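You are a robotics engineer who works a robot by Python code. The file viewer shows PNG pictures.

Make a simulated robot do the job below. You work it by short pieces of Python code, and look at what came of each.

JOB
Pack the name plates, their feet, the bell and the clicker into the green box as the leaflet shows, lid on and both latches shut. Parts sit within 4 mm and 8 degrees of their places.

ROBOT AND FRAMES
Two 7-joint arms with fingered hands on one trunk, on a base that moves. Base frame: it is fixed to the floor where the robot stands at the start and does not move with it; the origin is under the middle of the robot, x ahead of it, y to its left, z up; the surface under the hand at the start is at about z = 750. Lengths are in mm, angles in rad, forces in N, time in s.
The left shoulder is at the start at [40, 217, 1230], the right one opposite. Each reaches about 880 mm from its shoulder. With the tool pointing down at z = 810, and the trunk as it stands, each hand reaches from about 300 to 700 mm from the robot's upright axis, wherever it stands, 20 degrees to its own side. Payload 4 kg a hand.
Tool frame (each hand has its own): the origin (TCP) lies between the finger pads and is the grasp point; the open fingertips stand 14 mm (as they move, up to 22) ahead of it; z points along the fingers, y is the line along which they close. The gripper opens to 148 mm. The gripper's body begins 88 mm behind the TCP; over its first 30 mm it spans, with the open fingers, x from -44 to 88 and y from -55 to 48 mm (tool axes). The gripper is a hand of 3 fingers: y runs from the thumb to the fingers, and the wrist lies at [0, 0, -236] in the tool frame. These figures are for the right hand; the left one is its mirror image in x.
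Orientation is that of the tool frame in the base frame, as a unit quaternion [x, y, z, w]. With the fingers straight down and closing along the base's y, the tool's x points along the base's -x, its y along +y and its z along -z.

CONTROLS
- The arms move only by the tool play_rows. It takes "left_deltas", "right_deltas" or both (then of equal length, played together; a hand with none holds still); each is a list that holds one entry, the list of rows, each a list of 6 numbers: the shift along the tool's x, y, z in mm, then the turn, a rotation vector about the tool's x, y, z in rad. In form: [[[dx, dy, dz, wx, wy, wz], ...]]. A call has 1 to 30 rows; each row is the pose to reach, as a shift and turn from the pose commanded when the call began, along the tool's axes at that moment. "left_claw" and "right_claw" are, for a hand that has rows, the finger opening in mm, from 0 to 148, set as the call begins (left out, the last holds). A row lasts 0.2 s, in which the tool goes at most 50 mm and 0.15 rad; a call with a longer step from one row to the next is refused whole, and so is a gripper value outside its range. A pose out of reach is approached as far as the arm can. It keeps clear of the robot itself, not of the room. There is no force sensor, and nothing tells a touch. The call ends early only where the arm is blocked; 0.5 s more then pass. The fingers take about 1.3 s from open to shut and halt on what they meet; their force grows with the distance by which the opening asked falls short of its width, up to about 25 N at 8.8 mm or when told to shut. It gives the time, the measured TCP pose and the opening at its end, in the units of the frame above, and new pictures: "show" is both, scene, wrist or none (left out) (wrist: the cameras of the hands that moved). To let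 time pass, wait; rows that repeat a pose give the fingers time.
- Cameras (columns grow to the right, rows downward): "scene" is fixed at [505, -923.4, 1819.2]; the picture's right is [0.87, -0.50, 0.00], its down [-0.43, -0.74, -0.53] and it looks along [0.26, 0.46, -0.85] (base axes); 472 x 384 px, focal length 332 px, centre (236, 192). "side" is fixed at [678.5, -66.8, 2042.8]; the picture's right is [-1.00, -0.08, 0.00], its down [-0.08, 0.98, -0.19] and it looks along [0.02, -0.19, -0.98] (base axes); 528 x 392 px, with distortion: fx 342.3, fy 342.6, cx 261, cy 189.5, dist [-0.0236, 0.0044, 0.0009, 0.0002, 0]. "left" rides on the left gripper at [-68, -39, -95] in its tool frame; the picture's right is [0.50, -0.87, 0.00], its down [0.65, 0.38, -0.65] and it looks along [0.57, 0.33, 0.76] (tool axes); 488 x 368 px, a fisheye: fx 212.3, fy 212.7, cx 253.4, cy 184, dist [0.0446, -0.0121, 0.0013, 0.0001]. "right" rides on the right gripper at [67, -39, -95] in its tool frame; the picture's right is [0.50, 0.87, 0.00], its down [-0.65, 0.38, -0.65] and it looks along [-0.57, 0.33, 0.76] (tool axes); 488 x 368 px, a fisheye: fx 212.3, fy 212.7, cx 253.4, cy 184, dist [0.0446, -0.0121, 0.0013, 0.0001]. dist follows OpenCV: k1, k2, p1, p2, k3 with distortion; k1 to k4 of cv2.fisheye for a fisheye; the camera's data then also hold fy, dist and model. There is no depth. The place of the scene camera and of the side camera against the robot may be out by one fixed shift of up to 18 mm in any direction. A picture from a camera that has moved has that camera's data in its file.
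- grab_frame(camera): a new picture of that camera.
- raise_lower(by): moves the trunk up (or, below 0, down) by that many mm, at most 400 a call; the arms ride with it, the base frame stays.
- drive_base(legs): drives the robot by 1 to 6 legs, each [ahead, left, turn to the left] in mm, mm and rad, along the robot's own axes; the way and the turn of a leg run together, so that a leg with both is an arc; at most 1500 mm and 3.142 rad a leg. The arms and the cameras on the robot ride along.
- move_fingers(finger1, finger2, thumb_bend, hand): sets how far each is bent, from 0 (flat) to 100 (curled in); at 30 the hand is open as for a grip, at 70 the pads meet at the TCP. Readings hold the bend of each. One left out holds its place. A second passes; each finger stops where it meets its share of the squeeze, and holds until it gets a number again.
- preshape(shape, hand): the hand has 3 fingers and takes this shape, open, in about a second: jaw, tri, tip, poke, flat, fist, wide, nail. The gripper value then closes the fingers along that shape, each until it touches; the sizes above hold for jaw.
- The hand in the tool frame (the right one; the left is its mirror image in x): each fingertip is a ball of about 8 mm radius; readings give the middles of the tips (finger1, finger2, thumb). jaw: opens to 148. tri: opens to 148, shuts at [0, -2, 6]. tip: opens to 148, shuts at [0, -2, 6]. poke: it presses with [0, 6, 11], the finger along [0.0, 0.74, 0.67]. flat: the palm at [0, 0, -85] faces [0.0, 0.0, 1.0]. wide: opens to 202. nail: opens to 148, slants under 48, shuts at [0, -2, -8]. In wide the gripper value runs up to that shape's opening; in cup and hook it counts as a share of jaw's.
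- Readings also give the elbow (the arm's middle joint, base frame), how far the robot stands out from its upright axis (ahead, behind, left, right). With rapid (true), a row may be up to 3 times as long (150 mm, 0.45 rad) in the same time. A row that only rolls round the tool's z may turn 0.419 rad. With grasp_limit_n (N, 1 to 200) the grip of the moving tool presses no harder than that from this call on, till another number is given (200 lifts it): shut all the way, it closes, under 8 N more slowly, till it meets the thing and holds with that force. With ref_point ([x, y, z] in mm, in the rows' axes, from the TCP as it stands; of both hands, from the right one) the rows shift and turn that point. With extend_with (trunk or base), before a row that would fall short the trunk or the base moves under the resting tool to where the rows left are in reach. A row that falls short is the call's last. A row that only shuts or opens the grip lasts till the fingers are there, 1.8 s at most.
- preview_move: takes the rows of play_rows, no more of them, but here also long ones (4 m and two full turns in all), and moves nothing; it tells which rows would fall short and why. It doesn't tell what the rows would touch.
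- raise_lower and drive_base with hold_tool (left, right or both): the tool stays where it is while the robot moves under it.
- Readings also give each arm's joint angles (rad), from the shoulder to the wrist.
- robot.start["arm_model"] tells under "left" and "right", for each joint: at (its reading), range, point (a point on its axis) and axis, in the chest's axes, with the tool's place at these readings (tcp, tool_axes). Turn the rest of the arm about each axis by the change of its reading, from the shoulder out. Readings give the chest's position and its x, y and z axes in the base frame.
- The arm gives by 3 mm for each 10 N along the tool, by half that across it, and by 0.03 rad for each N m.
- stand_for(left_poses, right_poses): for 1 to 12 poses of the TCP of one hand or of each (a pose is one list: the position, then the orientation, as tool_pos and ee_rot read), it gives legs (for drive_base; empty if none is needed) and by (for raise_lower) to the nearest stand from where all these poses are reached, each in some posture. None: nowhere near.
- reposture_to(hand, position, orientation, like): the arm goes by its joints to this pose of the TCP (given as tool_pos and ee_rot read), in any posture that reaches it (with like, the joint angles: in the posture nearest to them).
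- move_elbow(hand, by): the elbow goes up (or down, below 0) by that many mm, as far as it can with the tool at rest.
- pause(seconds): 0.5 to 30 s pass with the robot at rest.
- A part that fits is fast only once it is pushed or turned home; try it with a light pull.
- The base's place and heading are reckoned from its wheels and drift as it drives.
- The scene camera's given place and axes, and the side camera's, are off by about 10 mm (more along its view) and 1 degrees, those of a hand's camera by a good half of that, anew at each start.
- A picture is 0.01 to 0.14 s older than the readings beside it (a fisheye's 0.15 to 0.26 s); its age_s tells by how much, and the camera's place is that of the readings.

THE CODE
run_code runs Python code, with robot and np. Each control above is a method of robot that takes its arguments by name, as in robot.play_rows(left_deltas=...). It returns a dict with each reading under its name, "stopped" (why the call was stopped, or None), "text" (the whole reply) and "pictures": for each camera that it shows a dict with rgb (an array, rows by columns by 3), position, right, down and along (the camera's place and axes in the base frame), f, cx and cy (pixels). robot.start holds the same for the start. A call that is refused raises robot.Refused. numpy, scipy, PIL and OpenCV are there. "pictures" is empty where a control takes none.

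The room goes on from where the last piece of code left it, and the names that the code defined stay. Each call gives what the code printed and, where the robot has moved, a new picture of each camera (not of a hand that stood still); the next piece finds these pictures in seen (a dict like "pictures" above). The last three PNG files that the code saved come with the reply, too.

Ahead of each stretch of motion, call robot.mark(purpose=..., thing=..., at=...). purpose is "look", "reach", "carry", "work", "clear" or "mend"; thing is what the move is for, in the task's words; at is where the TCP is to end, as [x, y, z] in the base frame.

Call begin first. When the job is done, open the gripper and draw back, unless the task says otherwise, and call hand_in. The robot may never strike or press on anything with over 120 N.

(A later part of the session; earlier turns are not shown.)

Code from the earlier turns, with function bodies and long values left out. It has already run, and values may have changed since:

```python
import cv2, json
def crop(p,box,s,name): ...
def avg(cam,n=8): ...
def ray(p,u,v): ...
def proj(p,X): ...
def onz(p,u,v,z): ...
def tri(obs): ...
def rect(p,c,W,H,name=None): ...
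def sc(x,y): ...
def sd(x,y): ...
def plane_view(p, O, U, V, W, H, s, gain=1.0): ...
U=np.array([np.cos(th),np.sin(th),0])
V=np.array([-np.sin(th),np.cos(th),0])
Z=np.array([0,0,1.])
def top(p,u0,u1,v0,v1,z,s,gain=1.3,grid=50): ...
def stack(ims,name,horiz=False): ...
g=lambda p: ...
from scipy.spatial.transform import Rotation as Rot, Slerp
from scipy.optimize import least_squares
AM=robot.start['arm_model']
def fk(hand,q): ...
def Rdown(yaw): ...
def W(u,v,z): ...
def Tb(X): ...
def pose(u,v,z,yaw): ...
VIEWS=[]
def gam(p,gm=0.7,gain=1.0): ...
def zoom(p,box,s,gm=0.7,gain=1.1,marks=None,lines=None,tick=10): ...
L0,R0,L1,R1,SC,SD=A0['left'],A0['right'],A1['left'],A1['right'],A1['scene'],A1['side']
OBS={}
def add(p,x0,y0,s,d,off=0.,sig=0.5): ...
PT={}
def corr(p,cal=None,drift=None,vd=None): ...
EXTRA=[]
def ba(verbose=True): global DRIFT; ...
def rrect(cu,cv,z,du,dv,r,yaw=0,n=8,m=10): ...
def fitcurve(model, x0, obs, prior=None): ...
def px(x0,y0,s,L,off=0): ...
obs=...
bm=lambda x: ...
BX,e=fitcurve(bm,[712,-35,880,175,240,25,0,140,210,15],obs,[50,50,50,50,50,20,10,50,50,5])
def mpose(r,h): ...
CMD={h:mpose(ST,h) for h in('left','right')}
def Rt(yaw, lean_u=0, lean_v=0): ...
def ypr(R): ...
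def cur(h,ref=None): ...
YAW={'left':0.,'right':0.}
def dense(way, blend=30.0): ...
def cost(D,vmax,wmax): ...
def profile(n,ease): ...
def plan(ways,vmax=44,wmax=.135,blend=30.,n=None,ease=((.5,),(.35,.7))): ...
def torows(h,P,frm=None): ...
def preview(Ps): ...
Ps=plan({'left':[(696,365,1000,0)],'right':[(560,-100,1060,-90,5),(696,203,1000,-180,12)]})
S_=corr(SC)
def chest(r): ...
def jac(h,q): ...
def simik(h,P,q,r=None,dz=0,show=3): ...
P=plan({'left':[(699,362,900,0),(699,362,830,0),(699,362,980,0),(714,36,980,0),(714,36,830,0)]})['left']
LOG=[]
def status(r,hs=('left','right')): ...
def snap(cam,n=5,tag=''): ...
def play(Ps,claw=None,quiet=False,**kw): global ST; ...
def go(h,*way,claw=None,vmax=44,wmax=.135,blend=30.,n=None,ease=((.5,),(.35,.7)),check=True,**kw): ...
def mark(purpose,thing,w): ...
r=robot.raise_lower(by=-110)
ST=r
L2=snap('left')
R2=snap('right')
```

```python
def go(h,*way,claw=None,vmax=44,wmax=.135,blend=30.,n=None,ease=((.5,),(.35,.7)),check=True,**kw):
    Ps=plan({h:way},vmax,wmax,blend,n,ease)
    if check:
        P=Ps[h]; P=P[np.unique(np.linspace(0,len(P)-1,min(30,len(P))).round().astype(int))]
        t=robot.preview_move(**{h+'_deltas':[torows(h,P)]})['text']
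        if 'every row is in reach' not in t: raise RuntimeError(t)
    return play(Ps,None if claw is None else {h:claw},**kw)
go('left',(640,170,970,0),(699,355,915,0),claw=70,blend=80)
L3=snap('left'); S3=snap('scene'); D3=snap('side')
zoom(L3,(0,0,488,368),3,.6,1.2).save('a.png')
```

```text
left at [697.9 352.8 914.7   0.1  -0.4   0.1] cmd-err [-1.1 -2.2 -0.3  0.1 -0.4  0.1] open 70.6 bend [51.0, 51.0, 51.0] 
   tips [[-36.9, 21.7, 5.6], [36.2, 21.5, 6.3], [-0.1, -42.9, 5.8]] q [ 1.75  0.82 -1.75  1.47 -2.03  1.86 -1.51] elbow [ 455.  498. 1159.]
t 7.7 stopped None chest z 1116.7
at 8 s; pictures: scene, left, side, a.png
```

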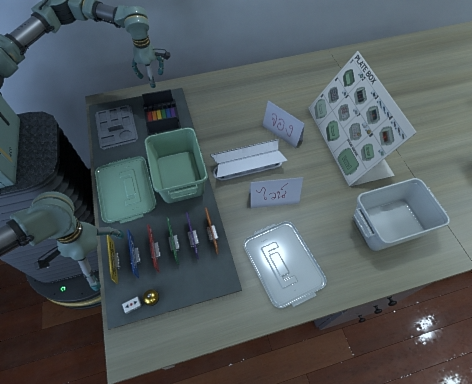

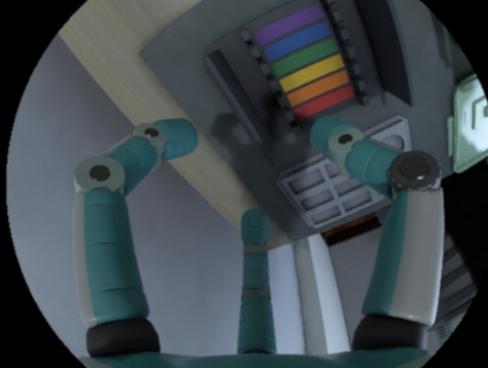

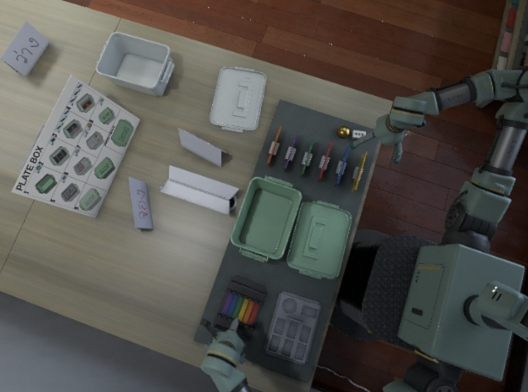

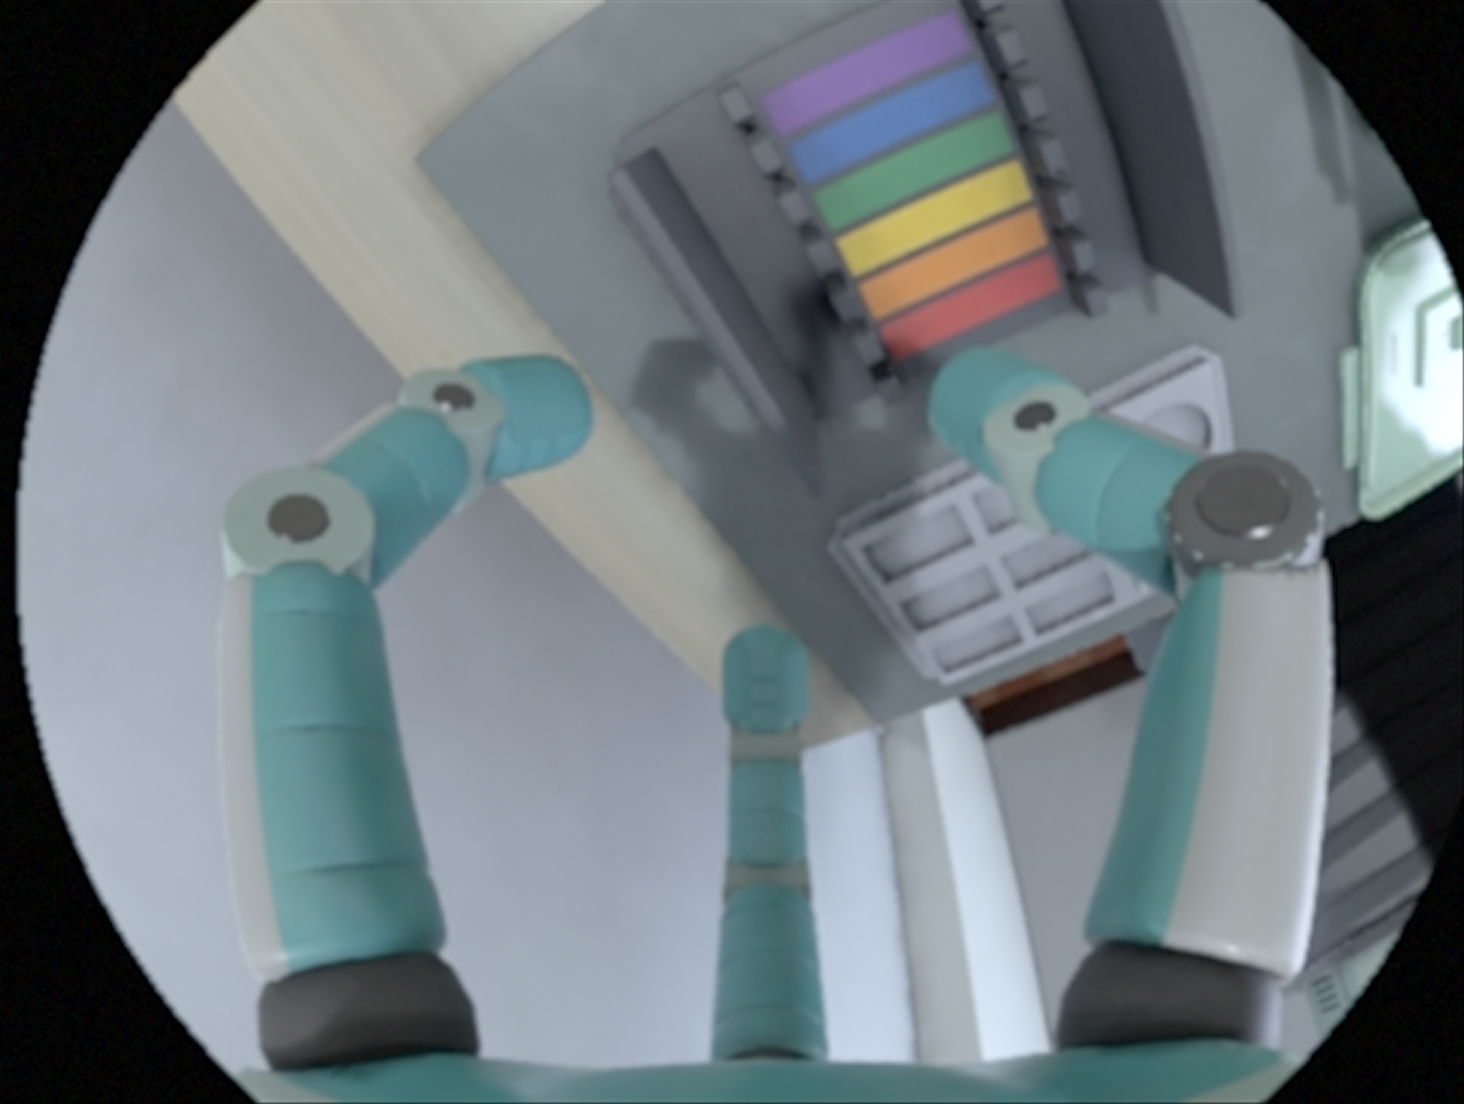

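```python
def toolcam(p,h=None):
    # corrected camera expressed in the tool frame
    h=h or p['cam']; pt,Rt_=mpose(p['st'],h); q=corr(p,vd=np.zeros(6))
    q=dict(q); q['position']=Rt_.T@(q['position']-pt)
    for k in('right','down','along'): q[k]=Rt_.T@q[k]
    return q
def pin(p,u,v,dirv,off):
    q=toolcam(p);d=ray(q,u,v);o=q['position'];dirv=np.array(dirv);n=np.cross([0,0,1],dirv)
    if n@o<0:n=-n
    X=o+d*(off-n@o)/(n@d);return np.round([X@dirv,X[2]],1)
print(toolcam(L3)['position'])
f1=(-.866,.5,0);tb=(0,-1,0)
for off in (8,10):
    print('off',off)
    print('f1 51: PIP',pin(L3,298/3,518/3,f1,off),'DIP',pin(L3,454/3,397/3,f1,off),'outer',pin(L3,222/3,530/3,f1,0),pin(L3,258/3,1010/3,f1,0),pin(L3,245/3,930/3,f1,0),'inner',pin(L3,478/3,1020/3,f1,0),pin(L3,592/3,410/3,f1,0))
    print('th 51: PIP',pin(L3,1242/3,498/3,tb,off+1),'DIP',pin(L3,1035/3,415/3,tb,off),'outer',pin(L3,1325/3,520/3,tb,0),pin(L3,1310/3,900/3,tb,0),pin(L3,930/3,410/3,tb,0))
    print('f1 30: PIP',pin(L2,85,174,f1,off),'DIP',pin(L2,105,119.5,f1,off))
stack([zoom(S3,(115,5,195,105),9,.7,1.2),zoom(L3,(190,0,430,140),4.6,.5,1.5)],'a.png',True)
zoom(L2,(30,0,400,250),4,.6,1.2).save('b.png')
zoom(R2,(110,0,420,310),4.2,.7,1.2).save('c.png')
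```

```text
[-65.70704091 -36.79778353 -94.89352655]
off 8
f1 51: PIP [ 65.7 -47. ] DIP [ 59.  -13.5] outer [ 77.2 -47. ] [ 50.  -93.9] [ 53.2 -87.5] inner [ 31.  -88.7] [38.8 12.1]
th 51: PIP [ 66.  -46.6] DIP [ 50.6 -14.4] outer [ 77.9 -48.1] [ 53.9 -86.5] [36.3 12.7]
f1 30: PIP [ 67.7 -50.1] DIP [ 78.9 -18.4]
off 10
f1 51: PIP [ 64.8 -48.6] DIP [ 58.3 -16.3] outer [ 77.2 -47. ] [ 50.  -93.9] [ 53.2 -87.5] inner [ 31.  -88.7] [38.8 12.1]
th 51: PIP [ 64.9 -48.3] DIP [ 50.2 -17.2] outer [ 77.9 -48.1] [ 53.9 -86.5] [36.3 12.7]
f1 30: PIP [ 66.6 -51.7] DIP [ 77.4 -21.1]
at 8 s; pictures: a.png, b.png, c.png
```

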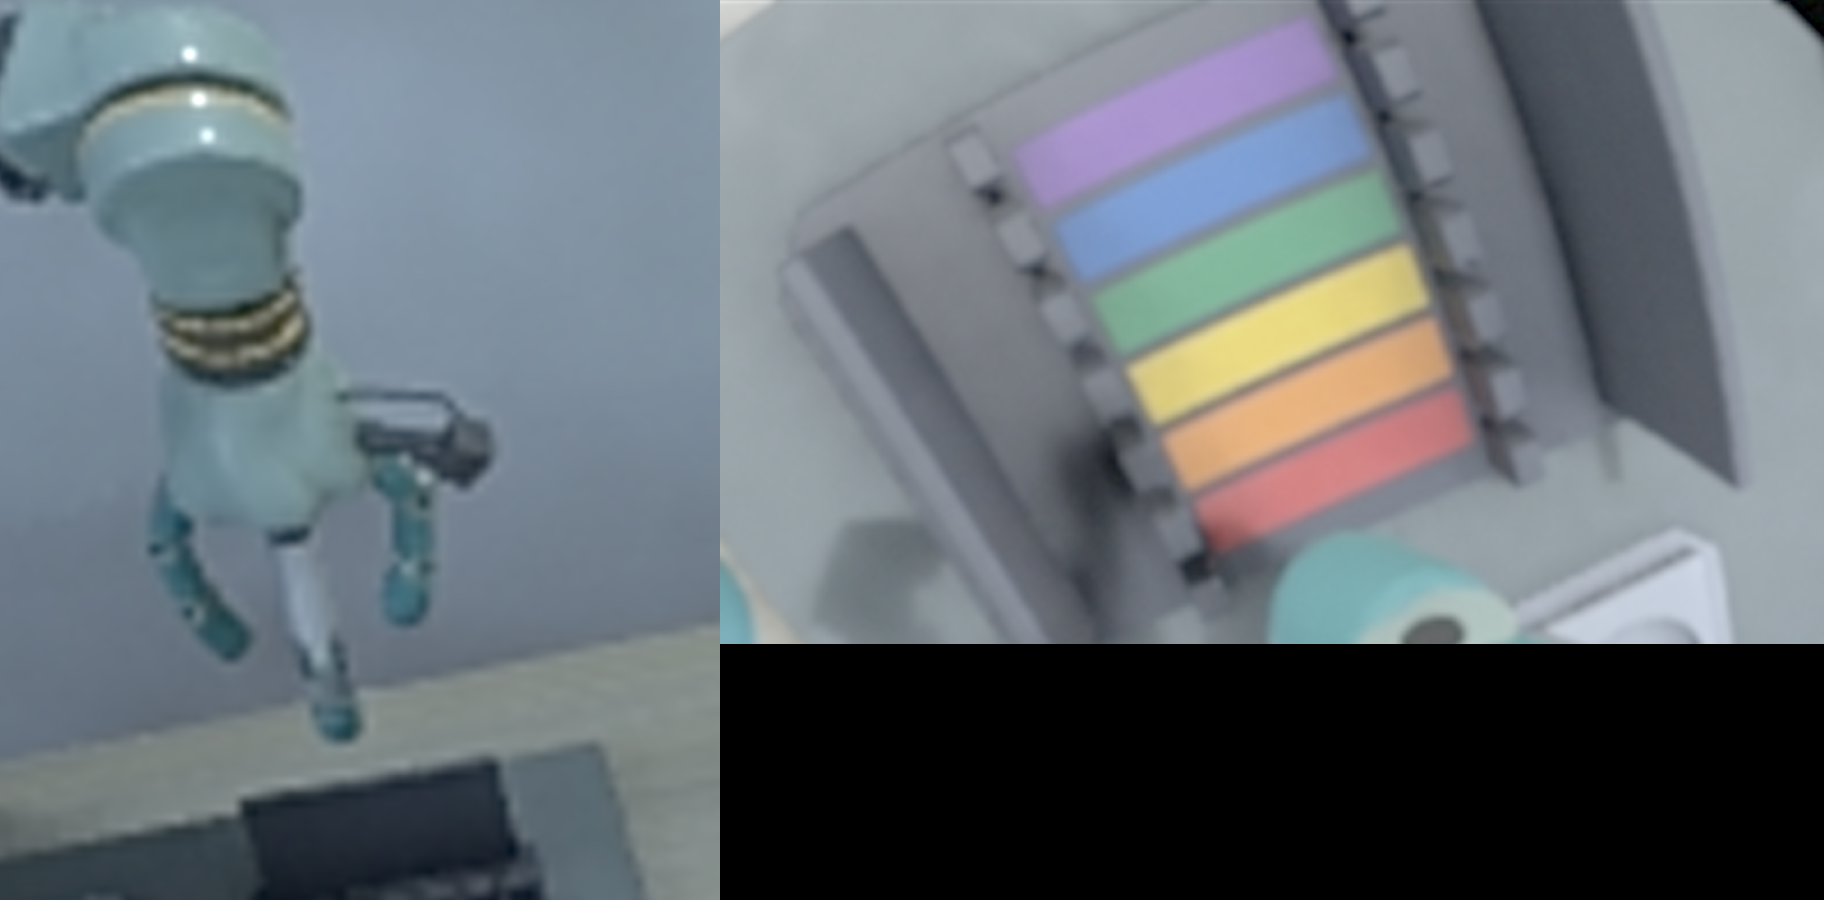

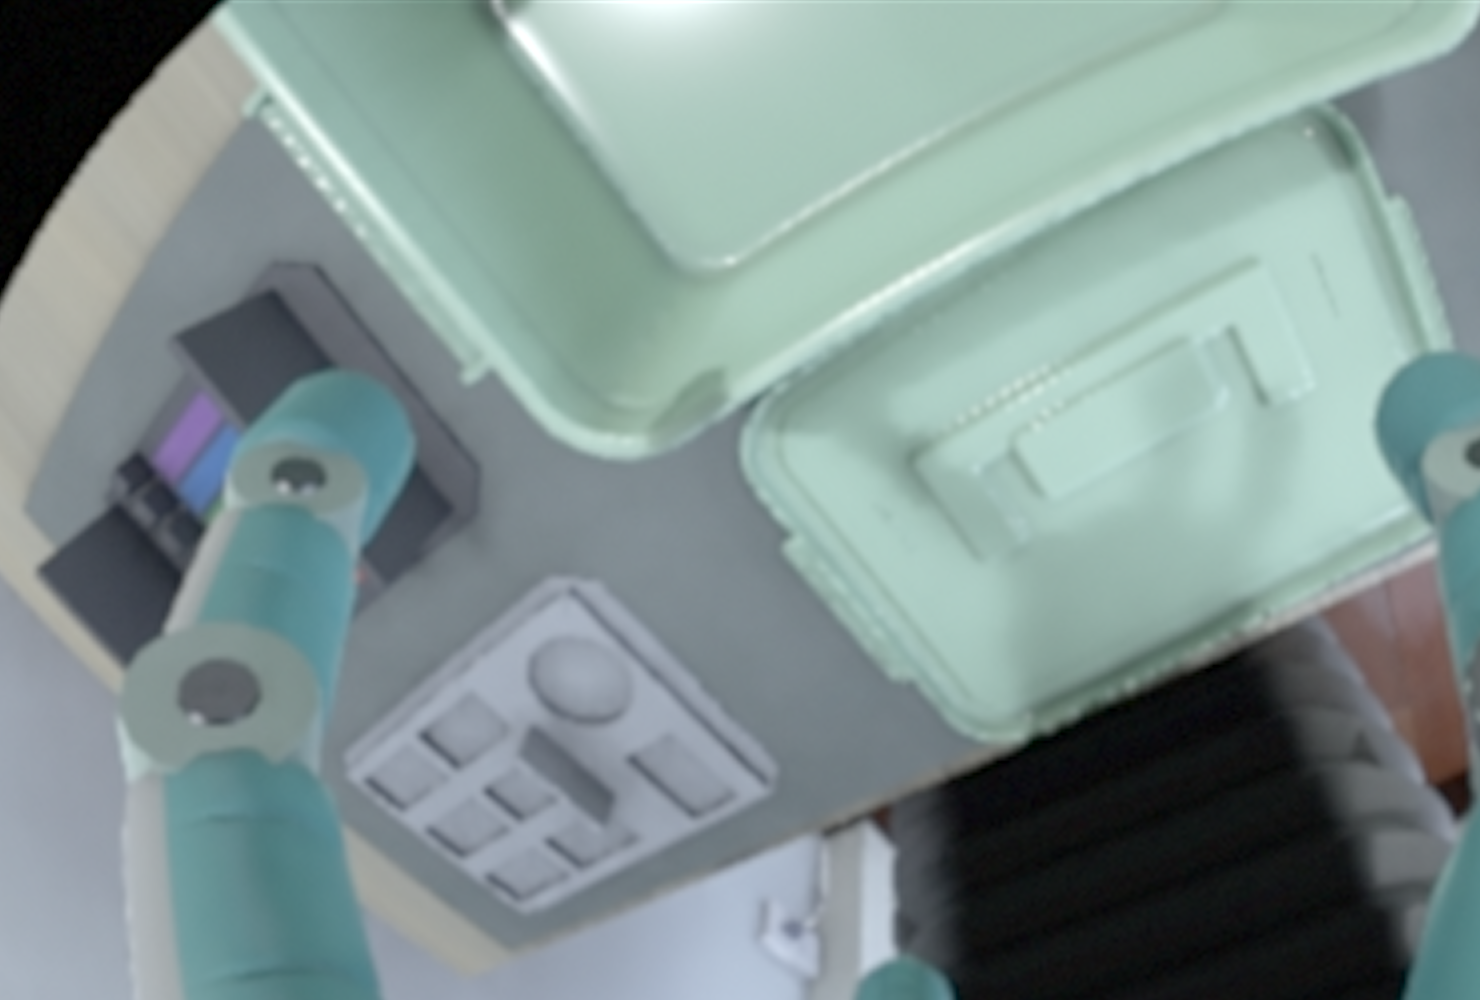

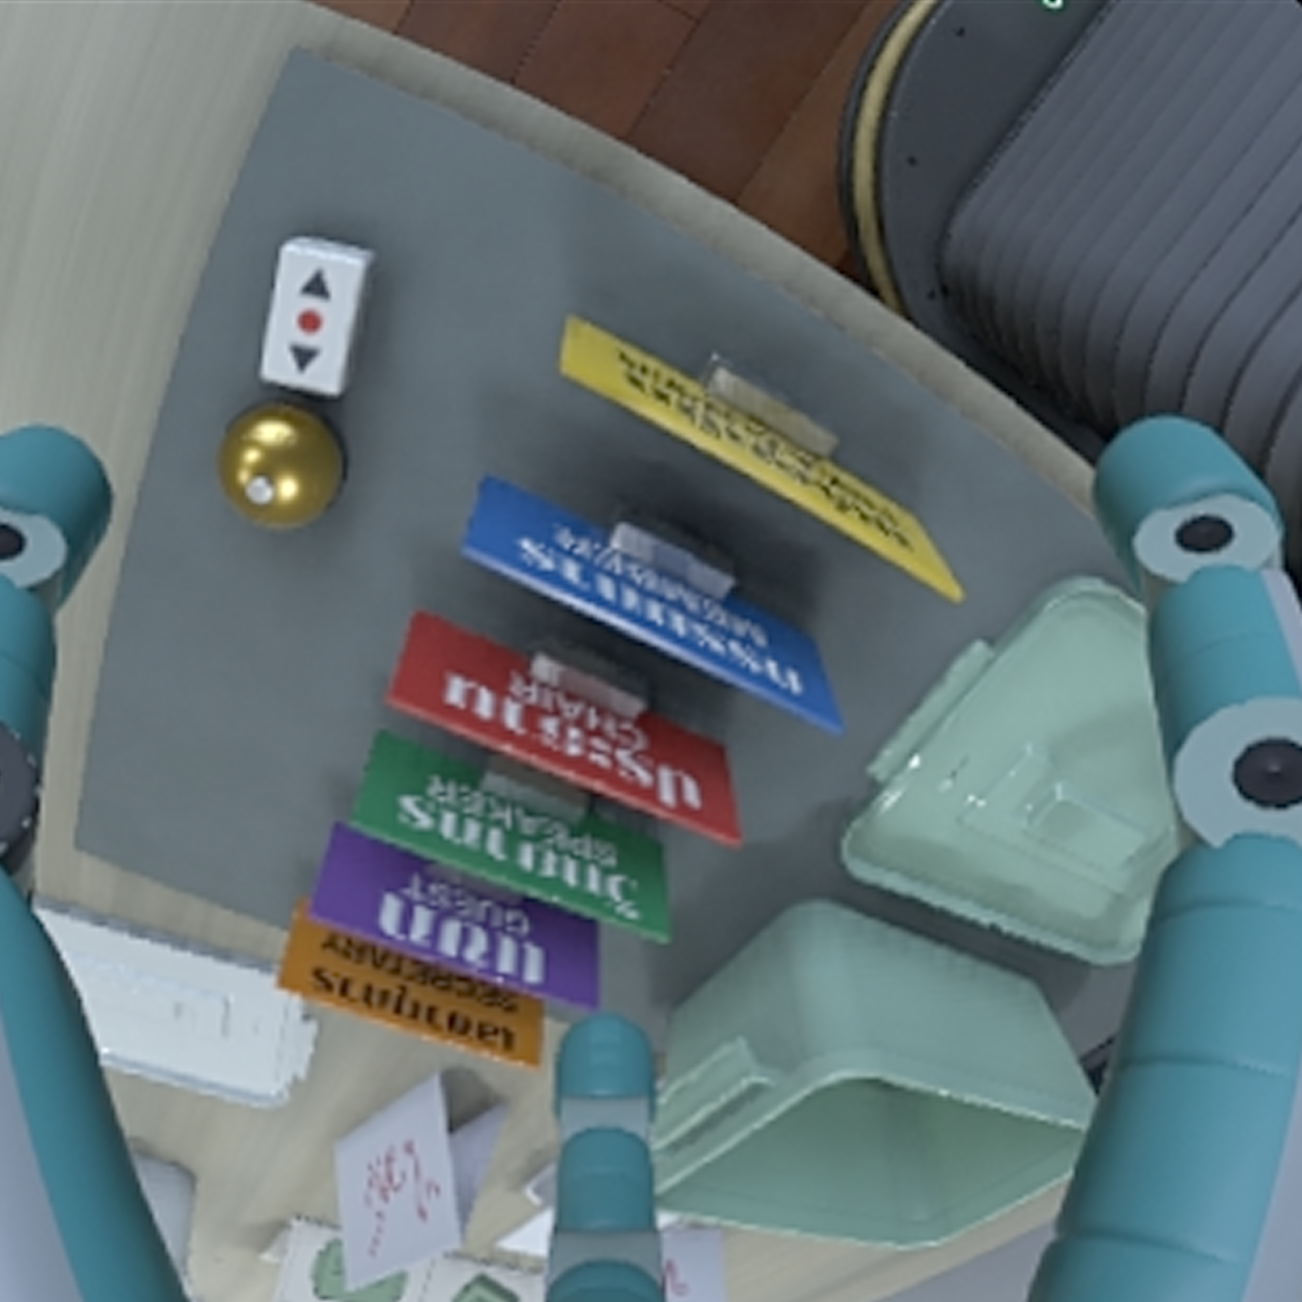

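```python
add(R2,110,0,4.2,dict(mNR=(297,46),mFR=(75,846),dot=(310,321),knob=(260,489),yTR=(559,373),yTL=(963,600),bTR=(461,552),bTL=(842,733),rTR=(386,703),rTL=(743,845),gTR=(350,823),gTL=(671,942),pTR=(309,920),pTL=(600,1013),oTR=(277,986),oTL=(541,1066),yBR=(571,316),bBR=(486,476),rBR=(416,612),gBR=(381,731),pBR=(337,823),oBR=(298,899)))
add(L2,30,0,4,dict(mFL=(22,508),mNL=(510,952),wLF=(38,574),wRF=(172,340),flF=(316,264),flN=(478,468),flN2=(475,521),trB=(581,680),sPL=(156,459),sPR=(200,392)))
add(L3,0,0,3,dict(mFL=(415,158),mNL=(880,727),wLN=(776,431),wLF=(615,175),wRN=(1238,318)))
add(L3,190-720/4.6,0,4.6,dict(sPL=(1013,150),sPR=(1311,14),sRL=(1215,556),sRR=(1476,438),sYL=(1126,370),sYR=(1409,241)))
add(L1,55,45,6,dict(sPL=(265,295),sPR=(372,184),sRL=(452,527)),-.42)
add(L0,-25,0,10,dict(sRL=(1343,262)))
add(SD,125,265,10,dict(sPL=(963,476),sPR=(1040,262),sRL=(1270,604),sRR=(1345,388)),sig=.7)
add(SC,130,80,10,dict(sPL=(444,268),sRL=(163,318)),sig=.7)
EXTRA.append(lambda P,c:np.array([P[k][2]-P['sPL'][2] for k in['sPR','sRL','sRR']])/0.3)
ba()
for k in PT: print(k,Tb(PT[k]).round(1),end='; ')
zs=PT['sPL'][2]
stack([top(corr(L3),610,790,165,400,zs,5,1.8,grid=10)],'a.png')
stack([top(corr(L3),610,790,165,400,PT['wLF'][2],5,1.8,grid=10)],'b.png')
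```

```text
left [1.2 1.5 1. ] [ 0.16 -0.72  0.7 ] +- [2.8 2.7 2.7] [0.19 0.15 0.15]
right [-0.3  1.1  1. ] [-0.43 -0.21  0.11] +- [2.7 2.7 2.7] [0.19 0.19 0.18]
scene [10.8  6.1  2.4] [-0.48  0.25  0.1 ] +- [6.4 5.5 5.1] [0.23 0.28 0.21]
side [ -4.8 -22.2  10.1] [-0.27 -0.4  -0.12] +- [8.2 8.  4.2] [0.34 0.36 0.16]
drift [3.14  0.579 0.003]
0 left rms 0.37 [('sPL', [-0.1, 1.2])]
1 right rms 0.26 []
2 scene rms 0.37 [('yTR', [1.1, -1.2])]
3 side rms 0.68 [('oTL', [0.0, -2.7]), ('wLF', [-0.3, -1.0]), ('wRN', [1.4, 0.1]), ('wLN', [-2.5, 0.5]), ('flN', [1.0, 0.2]), ('sPR', [0.2, 1.5])]
6 left rms 1.09 [('wLN', [-2.4, -2.2])]
7 right rms 0.44 [('wLN', [-2.4, 0.8])]
8 left rms 1.71 [('sPL', [-1.3, 1.1]), ('sPR', [4.5, -5.7])]
9 right rms 0.30 []
10 left rms 3.10 [('wLN', [1.0, 13.0])]
mNR [ 405.7 -520.   764.9]; mFR [ 819.5 -519.7  764.8]; dot [ 484.7 -473.6  785.7]; knob [ 542.8 -467.3  799.6]; yTR [ 450.5 -397.   831.8]; yTL [ 448.5 -246.8  831.7]; bTR [ 515.7 -396.3  831.7]; bTL [ 514.2 -247.1  831.6]; rTR [ 581.  -396.3  831.7]; rTL [ 579.1 -246.7  831.8]; gTR [ 646.4 -388.4  831.6]; gTL [ 645.9 -238.6  831.7]; pTR [ 713.  -387.   831.8]; pTL [ 710.4 -238.4  831.7]; oTR [ 777.6 -387.   831.7]; oTL [ 775.5 -238.6  831.5]; yBR [ 448.1 -396.4  772.7]; bBR [ 513.9 -395.7  773.8]; rBR [ 579.1 -395.6  774.1]; gBR [ 644.  -387.3  774.9]; pBR [ 709.8 -387.3  775. ]; oBR [ 775.5 -387.5  775.8]; yBL [ 449.1 -246.5  772.6]; bBL [ 514.1 -248.   770.2]; rBL [ 580.  -247.   771.7]; mFL [821.4 433.5 764.8]; mNL [405.7 433.2 765. ]; wLF [765.4 359.2 829.6]; wRF [761.5 198.4 829.7]; wRN [638.3 202.8 830.1]; wLN [657.4 370.6 827. ]; flN [646.6 178.5 766.7]; flN2 [630.4 195.5 769. ]; flF [755.2 176.1 764.2]; trB [544.4 212.8 772.4]; sPL [761.7 314.9 771.8]; sPR [758.9 242.7 772.1]; sRL [646.8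 321.2 771.7]; sRR [645.9 244.7 771.8];
at 8 s; pictures: a.png, b.png
```

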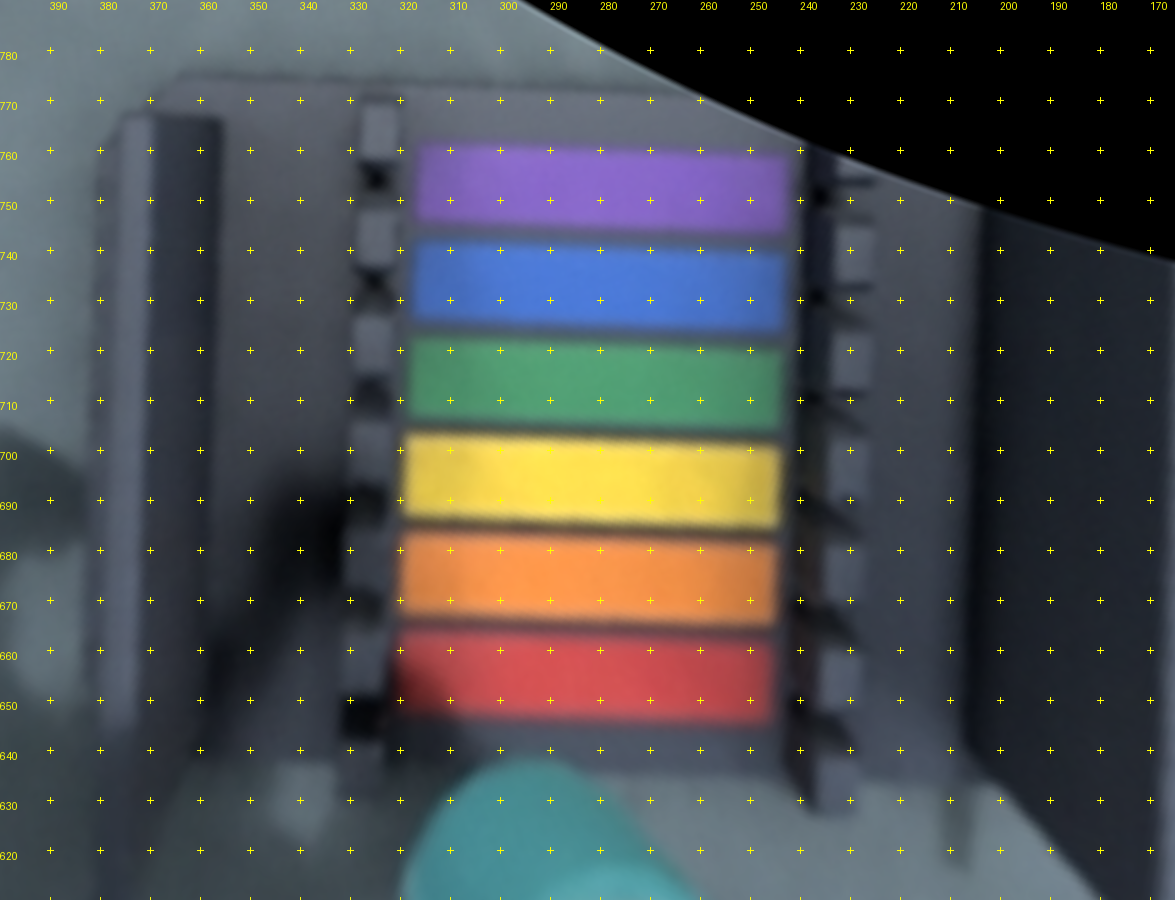

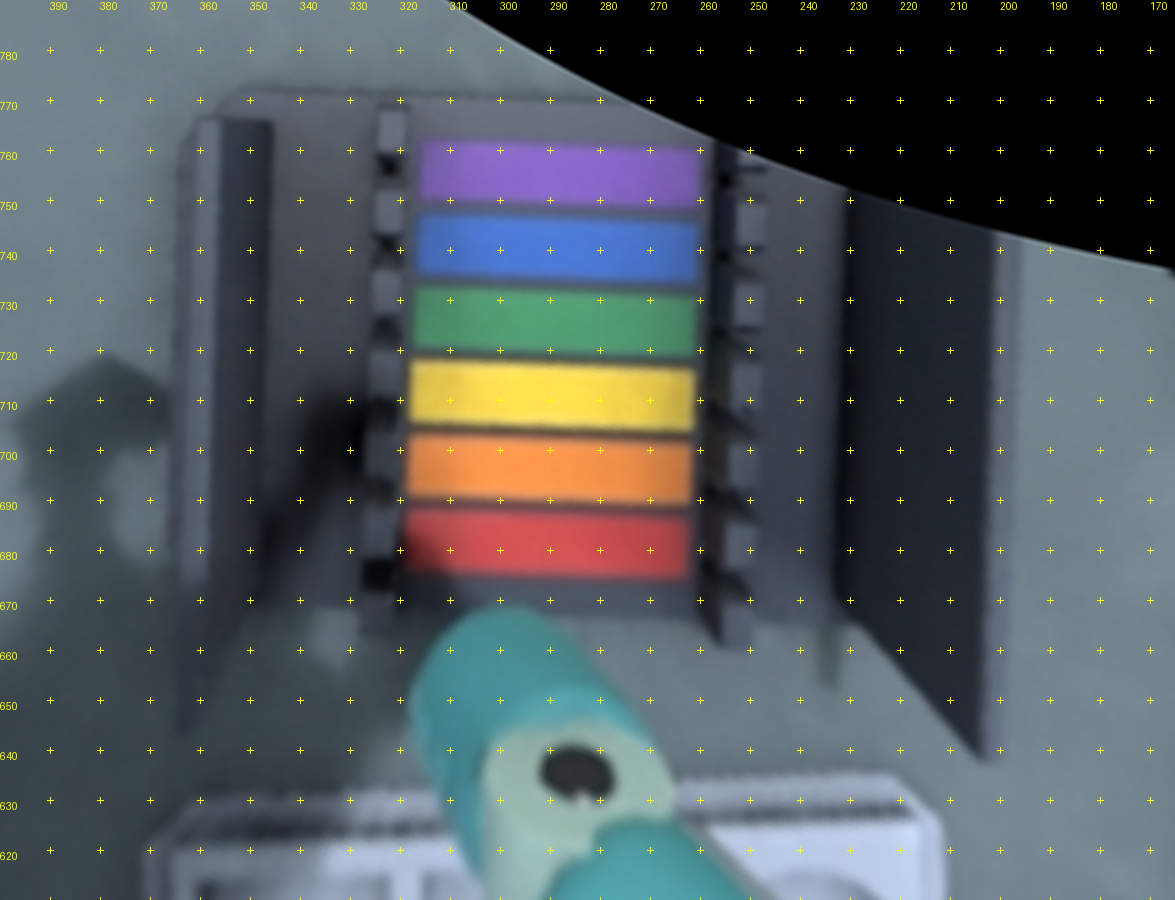

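```python
del OBS['wLN'][L3['id']]; del OBS['sPR'][L2['id']]; del OBS['oTL'][SD['id']]; del OBS['sPL'][L2['id']]; del OBS['sPR'][SD['id']]; del OBS['sPR'][L1['id']]
add(L3,0,0,3,dict(wLN=(818,497)),sig=1.)
for k in ['sPR','sRR']: PT.pop(k,None)
EXTRA.pop()
ba()
for k in PT:
    if k[0] in 'mwfst': print(k,Tb(PT[k]).round(1),end='; ')
BX,e=fitcurve(bm,BX,obs,[50,50,50,50,50,20,10,50,50,5]);print('\nbox',BX.round(1),e)
from scipy.optimize import fsolve
def finger(r,z=6.):
    def pts(x):
        a,b=x;P=[np.array([39.,-93.])]
        for L,an in((52,a),(32.5,a-b),(26,a-1.7*b)): P.append(P[-1]+L*np.array([np.sin(an),np.cos(an)]))
        return np.array(P)
    x=fsolve(lambda x:pts(x)[-1]-[r,z],[.4,.6]);return pts(x),np.degrees(x)
for r in (82,43,28,20,14,8): P,x=finger(r);print(r,P.round(0).tolist(),x.round())
```

```text
left [-0.1  1.9  1.5] [ 0.21 -0.47  0.74] +- [2.7 2.7 2.7] [0.19 0.14 0.15]
right [-1.   0.7  0.4] [-0.45 -0.19  0.09] +- [2.7 2.7 2.6] [0.19 0.18 0.18]
scene [10.9  5.4  0.8] [-0.52  0.25  0.02] +- [6.4 5.5 5.1] [0.23 0.28 0.21]
side [ -1.3 -20.2  10.6] [-0.18 -0.51 -0.24] +- [8.2 7.9 4.2] [0.34 0.36 0.17]
drift [ 1.469 -0.165  0.005]
0 left rms 0.32 []
1 right rms 0.25 []
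2 scene rms 0.36 [('yTR', [1.1, -1.2])]
3 side rms 0.41 [('wLF', [-0.9, -1.0]), ('wLN', [1.3, 0.1])]
6 left rms 0.15 []
7 right rms 0.24 []
8 left rms 0.21 []
9 right rms 0.30 []
10 left rms 0.26 []
mNR [ 405.6 -521.1  764.4]; mFR [ 820.  -520.4  764.3]; mFL [820.5 433.5 764.3]; mNL [404.6 432.7 764.5]; wLF [764.9 359.  831.1]; wRF [760.  197.8 831.1]; wRN [638.3 202.9 831.1]; wLN [644.2 363.5 831.1]; flN [645.9 177.7 768.7]; flN2 [629.8 194.6 770.8]; flF [753.7 175.4 766.4]; trB [542.6 213.2 770.9]; sPL [761.3 315.7 768.5]; sRL [644.8 322.  767.8]; sRR [643.1 243.2 766.4]; 
box [716.6 -44.  883.8 182.5 242.   27.7   0.3 142.3 211.   14.8] 0.6798451533149295
82 [[39.0, -93.0], [69.0, -51.0], [79.0, -20.0], [82.0, 6.0]] [36. 18.]
43 [[39.0, -93.0], [64.0, -47.0], [58.0, -15.0], [43.0, 6.0]] [28. 38.]
28 [[39.0, -93.0], [56.0, -44.0], [46.0, -13.0], [28.0, 6.0]] [19. 37.]
20 [[39.0, -93.0], [51.0, -42.0], [39.0, -12.0], [20.0, 6.0]] [13. 35.]
14 [[39.0, -93.0], [46.0, -42.0], [33.0, -12.0], [14.0, 6.0]] [ 8. 32.]
8 [[39.0, -93.0], [41.0, -41.0], [27.0, -12.0], [8.0, 6.0]] [ 2. 29.]
at 8 s; pictures: none, as the robot has not moved
```

```python
def meas(h):
    p,R=mpose(ST,h);a=ypr(R);a[0]+=360*np.round((YAW[h]-a[0])/360);return np.r_[Tb(p),a]
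def err(h): return meas(h)-cur(h)
def grip(h,c,limit=None,quiet=False):
    k={} if limit is None else dict(grasp_limit_n=limit)
    return play({h:np.array([cur(h)])},{h:c},quiet=quiet,**k)
e=err('left')
g=np.array([704.6,364.5,824,-2,0,0])
mark('reach','rack',g)
go('left',g-e+[0,0,35,0,0,0],g-e,vmax=35,blend=20)
L4=snap('left',3)
grip('left',0)
L5=snap('left',3)
mark('carry','rack',(716.6,39.5,826.5))
go('left',cur('left')+[0,0,60,0,0,0],vmax=18)
L6=snap('left'); S6=snap('scene'); D6=snap('side'); R6=snap('right')
stack([zoom(L5,(60,0,480,280),2.2,.6,1.2),zoom(L6,(60,0,480,280),2.2,.6,1.2)],'a.png',True)
stack([zoom(S6,(115,35,205,145),8,.6,1.2),zoom(D6,(195,265,285,375),8,.6,1.2)],'b.png',True)
```

```text
left at [705.9 368.  824.9  -2.    0.1  -0.2] cmd-err [ 0.2  1.3  0.6  0.1 -0.2 -0.1] open 70.6 bend [51.0, 51.0, 51.0] 
   tips [[-36.9, 21.7, 5.6], [36.2, 21.5, 6.3], [-0.1, -42.9, 5.8]] q [ 1.57  0.82 -1.74  1.41 -2.05  1.66 -1.5 ] elbow [ 458.  502. 1110.]
t 9.1 stopped None chest z 1116.7
left at [705.9 367.9 824.5  -2.    0.1  -0.1] cmd-err [ 0.1  1.2  0.2  0.1 -0.2 -0. ] open 7.3 bend [71.0, 71.0, 66.0] 
   tips [[-4.6, 2.7, 5.5], [4.9, 2.7, 4.1], [-0.2, -12.7, 4.9]] q [ 1.56  0.82 -1.74  1.42 -2.05  1.66 -1.5 ] elbow [ 458.  502. 1110.]
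t 12.9 stopped None chest z 1116.7
left at [704.3 367.4 885.5  -1.9   0.3   0.2] cmd-err [-1.4  0.7  1.2  0.2 -0.   0.2] open 7.2 bend [71.0, 71.0, 66.0] 
   tips [[-4.6, 2.7, 5.5], [4.9, 2.7, 4.1], [-0.2, -13.4, 5.1]] q [ 1.7   0.83 -1.76  1.44 -2.04  1.78 -1.55] elbow [ 458.  501. 1147.]
t 14.3 stopped None chest z 1116.7
at 14 s; pictures: scene, left, side, a.png, b.png
```

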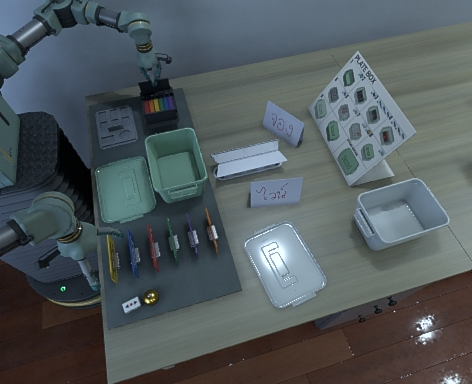

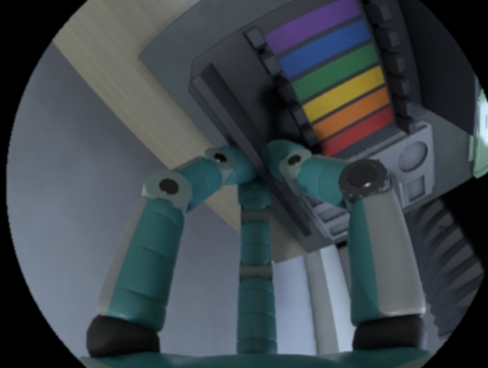

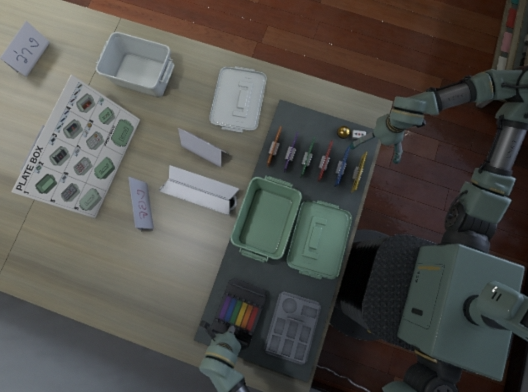

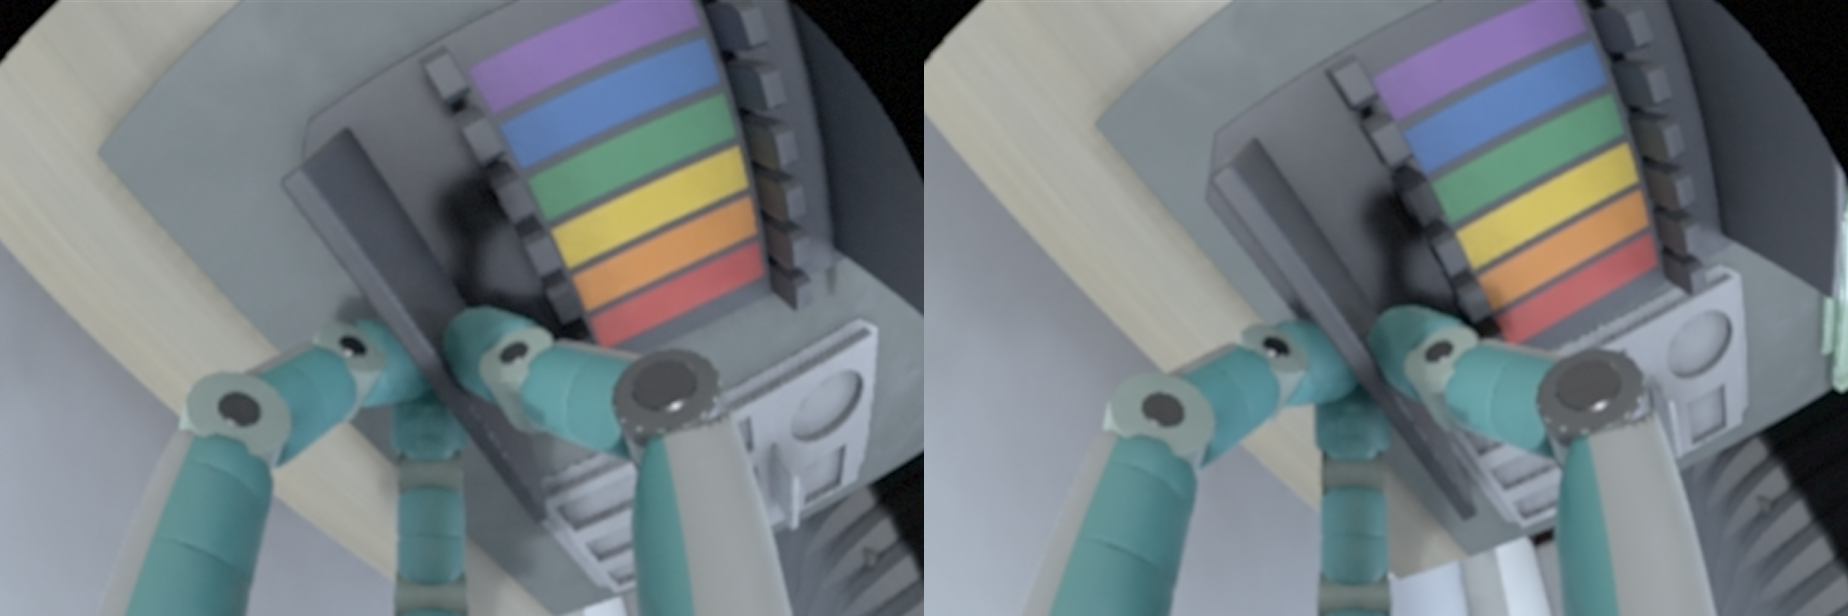

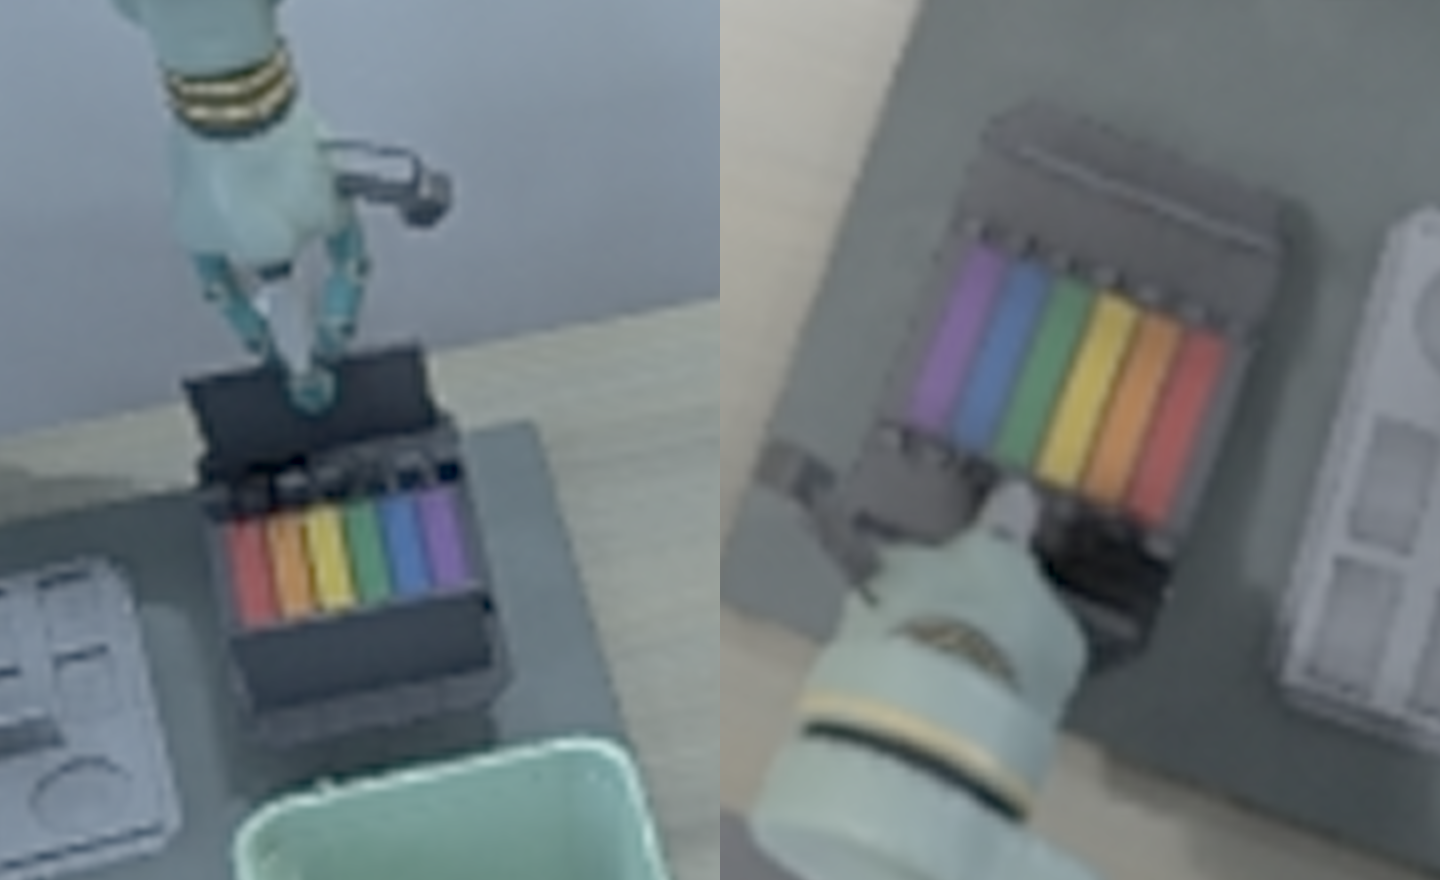

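```python
from scipy.ndimage import map_coordinates, gaussian_filter
def objT(x):
    # x: u,v,z,yaw,tilt about u,tilt about v (deg) -> function local(u,v,z)->world
    B=np.array([U,V,Z]).T; R=B@Rot.from_rotvec(np.radians([x[4],x[5],0])).as_matrix()@Rot.from_euler('z',x[3],degrees=True).as_matrix()
    o=W(*x[:3]); return lambda L:o+np.asarray(L,float)@R.T
def seg(a,b,n=8,t0=.08,t1=.92): 
    a,b=np.array(a,float),np.array(b,float);return np.array([a+(b-a)*t for t in np.linspace(t0,t1,n)])
def edgefit(model,x0,prior,views,rng=(4,2.5,1.5,1.5),thr=3.,draw=None,verbose=True,free=None):
    # model(x,view) -> list of polylines (N,3) in world ; views: corrected cams
    x=np.array(x0,float);x0=x.copy();prior=np.array(prior,float);fr=np.where(prior>0)[0]
    ims=[np.sqrt(gaussian_filter(p['rgb'].astype(np.float32),(.5,.5,0)))*16 for p in views]
    for R_ in rng:
        T=[]
        for p,im in zip(views,ims):
            L=model(x,p);q=[proj(p,c) for c in L];t=np.concatenate([np.gradient(a,axis=0) for a in q]);q=np.concatenate(q)
            t/=np.maximum(np.linalg.norm(t,axis=1),1e-9)[:,None];nn=np.stack([-t[:,1],t[:,0]],1)
            s=np.arange(-R_-1,R_+1.01,.25);S=q[:,None,None,:]+s[None,:,None,None]*nn[:,None,None,:]+np.array([-1,0,1])[None,None,:,None]*t[:,None,None,:]
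            I=np.stack([map_coordinates(im[...,c],[S[...,1],S[...,0]],order=3 if False else 1,mode='nearest').mean(2) for c in range(3)],-1)
            G=np.linalg.norm(I[:,4:]-I[:,:-4],axis=-1);ss=s[2:-2]
            k=np.argmax(G*np.exp(-(ss/(1.5*R_))**2/2),1);ok=(k>0)&(k<len(ss)-1)
            off=np.zeros(len(q));gm=G[np.arange(len(q)),k]
            for i in np.where(ok)[0]:
                a,b=max(0,k[i]-4),min(len(ss),k[i]+5);w=np.clip(G[i,a:b]-.6*gm[i],0,None);off[i]=(w*ss[a:b]).sum()/max(w.sum(),1e-9)
            H,Wd=im.shape[:2];ok&=(gm>thr)&(q[:,0]>2)&(q[:,0]<Wd-3)&(q[:,1]>2)&(q[:,1]<H-3)
            if p.get('model')=='fisheye': ok&=np.hypot(q[:,0]-p['cx'],q[:,1]-p['cy'])<240
            if 'mask' in p: ok&=~p['mask'][np.clip(q[:,1].round().astype(int),0,H-1),np.clip(q[:,0].round().astype(int),0,Wd-1)]
            T.append((q+off[:,None]*nn,nn,ok))
        def f(y):
            xx=x.copy();xx[fr]=y
            r=[(((proj(p,np.concatenate(model(xx,p)))-a)*nn).sum(1))[ok]/.4 for p,(a,nn,ok) in zip(views,T)]
            return np.concatenate(r+[(y-x0[fr])/prior[fr]])
        s_=least_squares(f,x[fr],loss='cauchy',f_scale=1.5,x_scale='jac');x[fr]=s_.x
    sd_=np.zeros(len(x));sd_[fr]=np.sqrt(np.diag(np.linalg.pinv(s_.jac.T@s_.jac)))
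    if verbose: print('fit',x.round(2),'\n  sd',sd_.round(2),'n',[int(t[2].sum()) for t in T],'med px %.2f'%(np.median(np.abs(s_.fun))*.4))
    return x
def fingermask(p,grow=3):
    im=p['rgb'];m=np.zeros(im.shape[:2],np.uint8);h=p['cam'];pt,R=mpose(p['st'],h);q=corr(p)
    for k,tp in enumerate(p['st'][h+'_fingertips']):
        d=np.array([(.866 if (k==0)==(h=='right') else -.866),.5,0]) if k<2 else np.array([0,-1.,0])
        P,_=finger(np.array(tp)@d,tp[2])
        for j in range(3):
            for t in np.linspace(0,1,12):
                a=P[j]*(1-t)+P[j+1]*t;X=pt+R@(d*a[0]+[0,0,a[1]]);c=proj(q,X);rad=(11.5,10.5,9.5)[j]/np.linalg.norm(X-q['position'])*225+grow
                cv2.circle(m,(int(c[0]),int(c[1])),int(rad),1,-1)
    return m>0
def cv_(p):
    q=corr(p)
    if p['cam'] in('left','right') and 'st' in p and p['cam']+'_tool_pos' in p['st']: q['mask']=fingermask(p)
    return q
def rackL(x,walls=True):
    pit,w,ln,zs,hw,ww,zt=x[6:13];L=[]
    for k in range(6):
        c=(k-2.5)*pit
        for s in(-1,1): L.append(seg((c+s*w/2,-ln/2,zs),(c+s*w/2,ln/2,zs),8)); L.append(seg((c-w/2,s*ln/2,zs),(c+w/2,s*ln/2,zs),3,.25,.75))
    if walls:
        for s in(-1,1):
            for t in(-2,2): L.append(seg((-ww/2,s*hw+t,zt),(ww/2,s*hw+t,zt),10))
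            for t in(-1,1): L.append(seg((t*ww/2,s*(hw-2),zs),(t*ww/2,s*(hw-2),zt),6))
    return L
def rackM(x,p):
    T=objT(x);return [T(l) for l in rackL(x)]
RK0=edgefit(rackM,[702.5,281,764.3,-2,0,0,19.4,16.2,75,4,80,122,67],[5,5,0,3,0,0,1,2,3,3,3,3,3],[cv_(L3),cv_(L4)])
RK6=edgefit(rackM,np.r_[702,290,813,-2,7,0,RK0[6:]],[20,20,20,10,10,10]+[0]*7,[cv_(L6)],rng=(7,5,3,2,1.5))
stack([zoom(corr(L4),(150,0,480,250),2.8,.6,1.2,lines=rackM(RK0,0)),zoom(corr(L6),(150,0,480,250),2.8,.6,1.2,lines=rackM(RK6,0))],'a.png',True)
stack([zoom(corr(S6),(115,55,205,145),8,.6,1.2,lines=rackM(RK6,0)),zoom(corr(D6),(195,265,285,355),8,.6,1.2,lines=rackM(RK6,0))],'b.png',True)
```

```text
fit [704.13 280.3  764.3   -1.97   0.     0.    19.32  19.29  76.93   5.21  79.48 122.79  67.52] 
  sd [0.15 0.11 0.   0.06 0.   0.   0.04 0.09 0.23 0.37 0.23 0.35 0.48] n [173, 142] med px 0.25
fit [704.4  288.47 817.26  -1.83   6.81  -3.25  19.32  19.29  76.93   5.21  79.48 122.79  67.52] 
  sd [0.11 0.11 0.31 0.1  0.23 0.2  0.   0.   0.   0.   0.   0.   0.  ] n [155] med px 0.32
at 14 s; pictures: a.png, b.png
```

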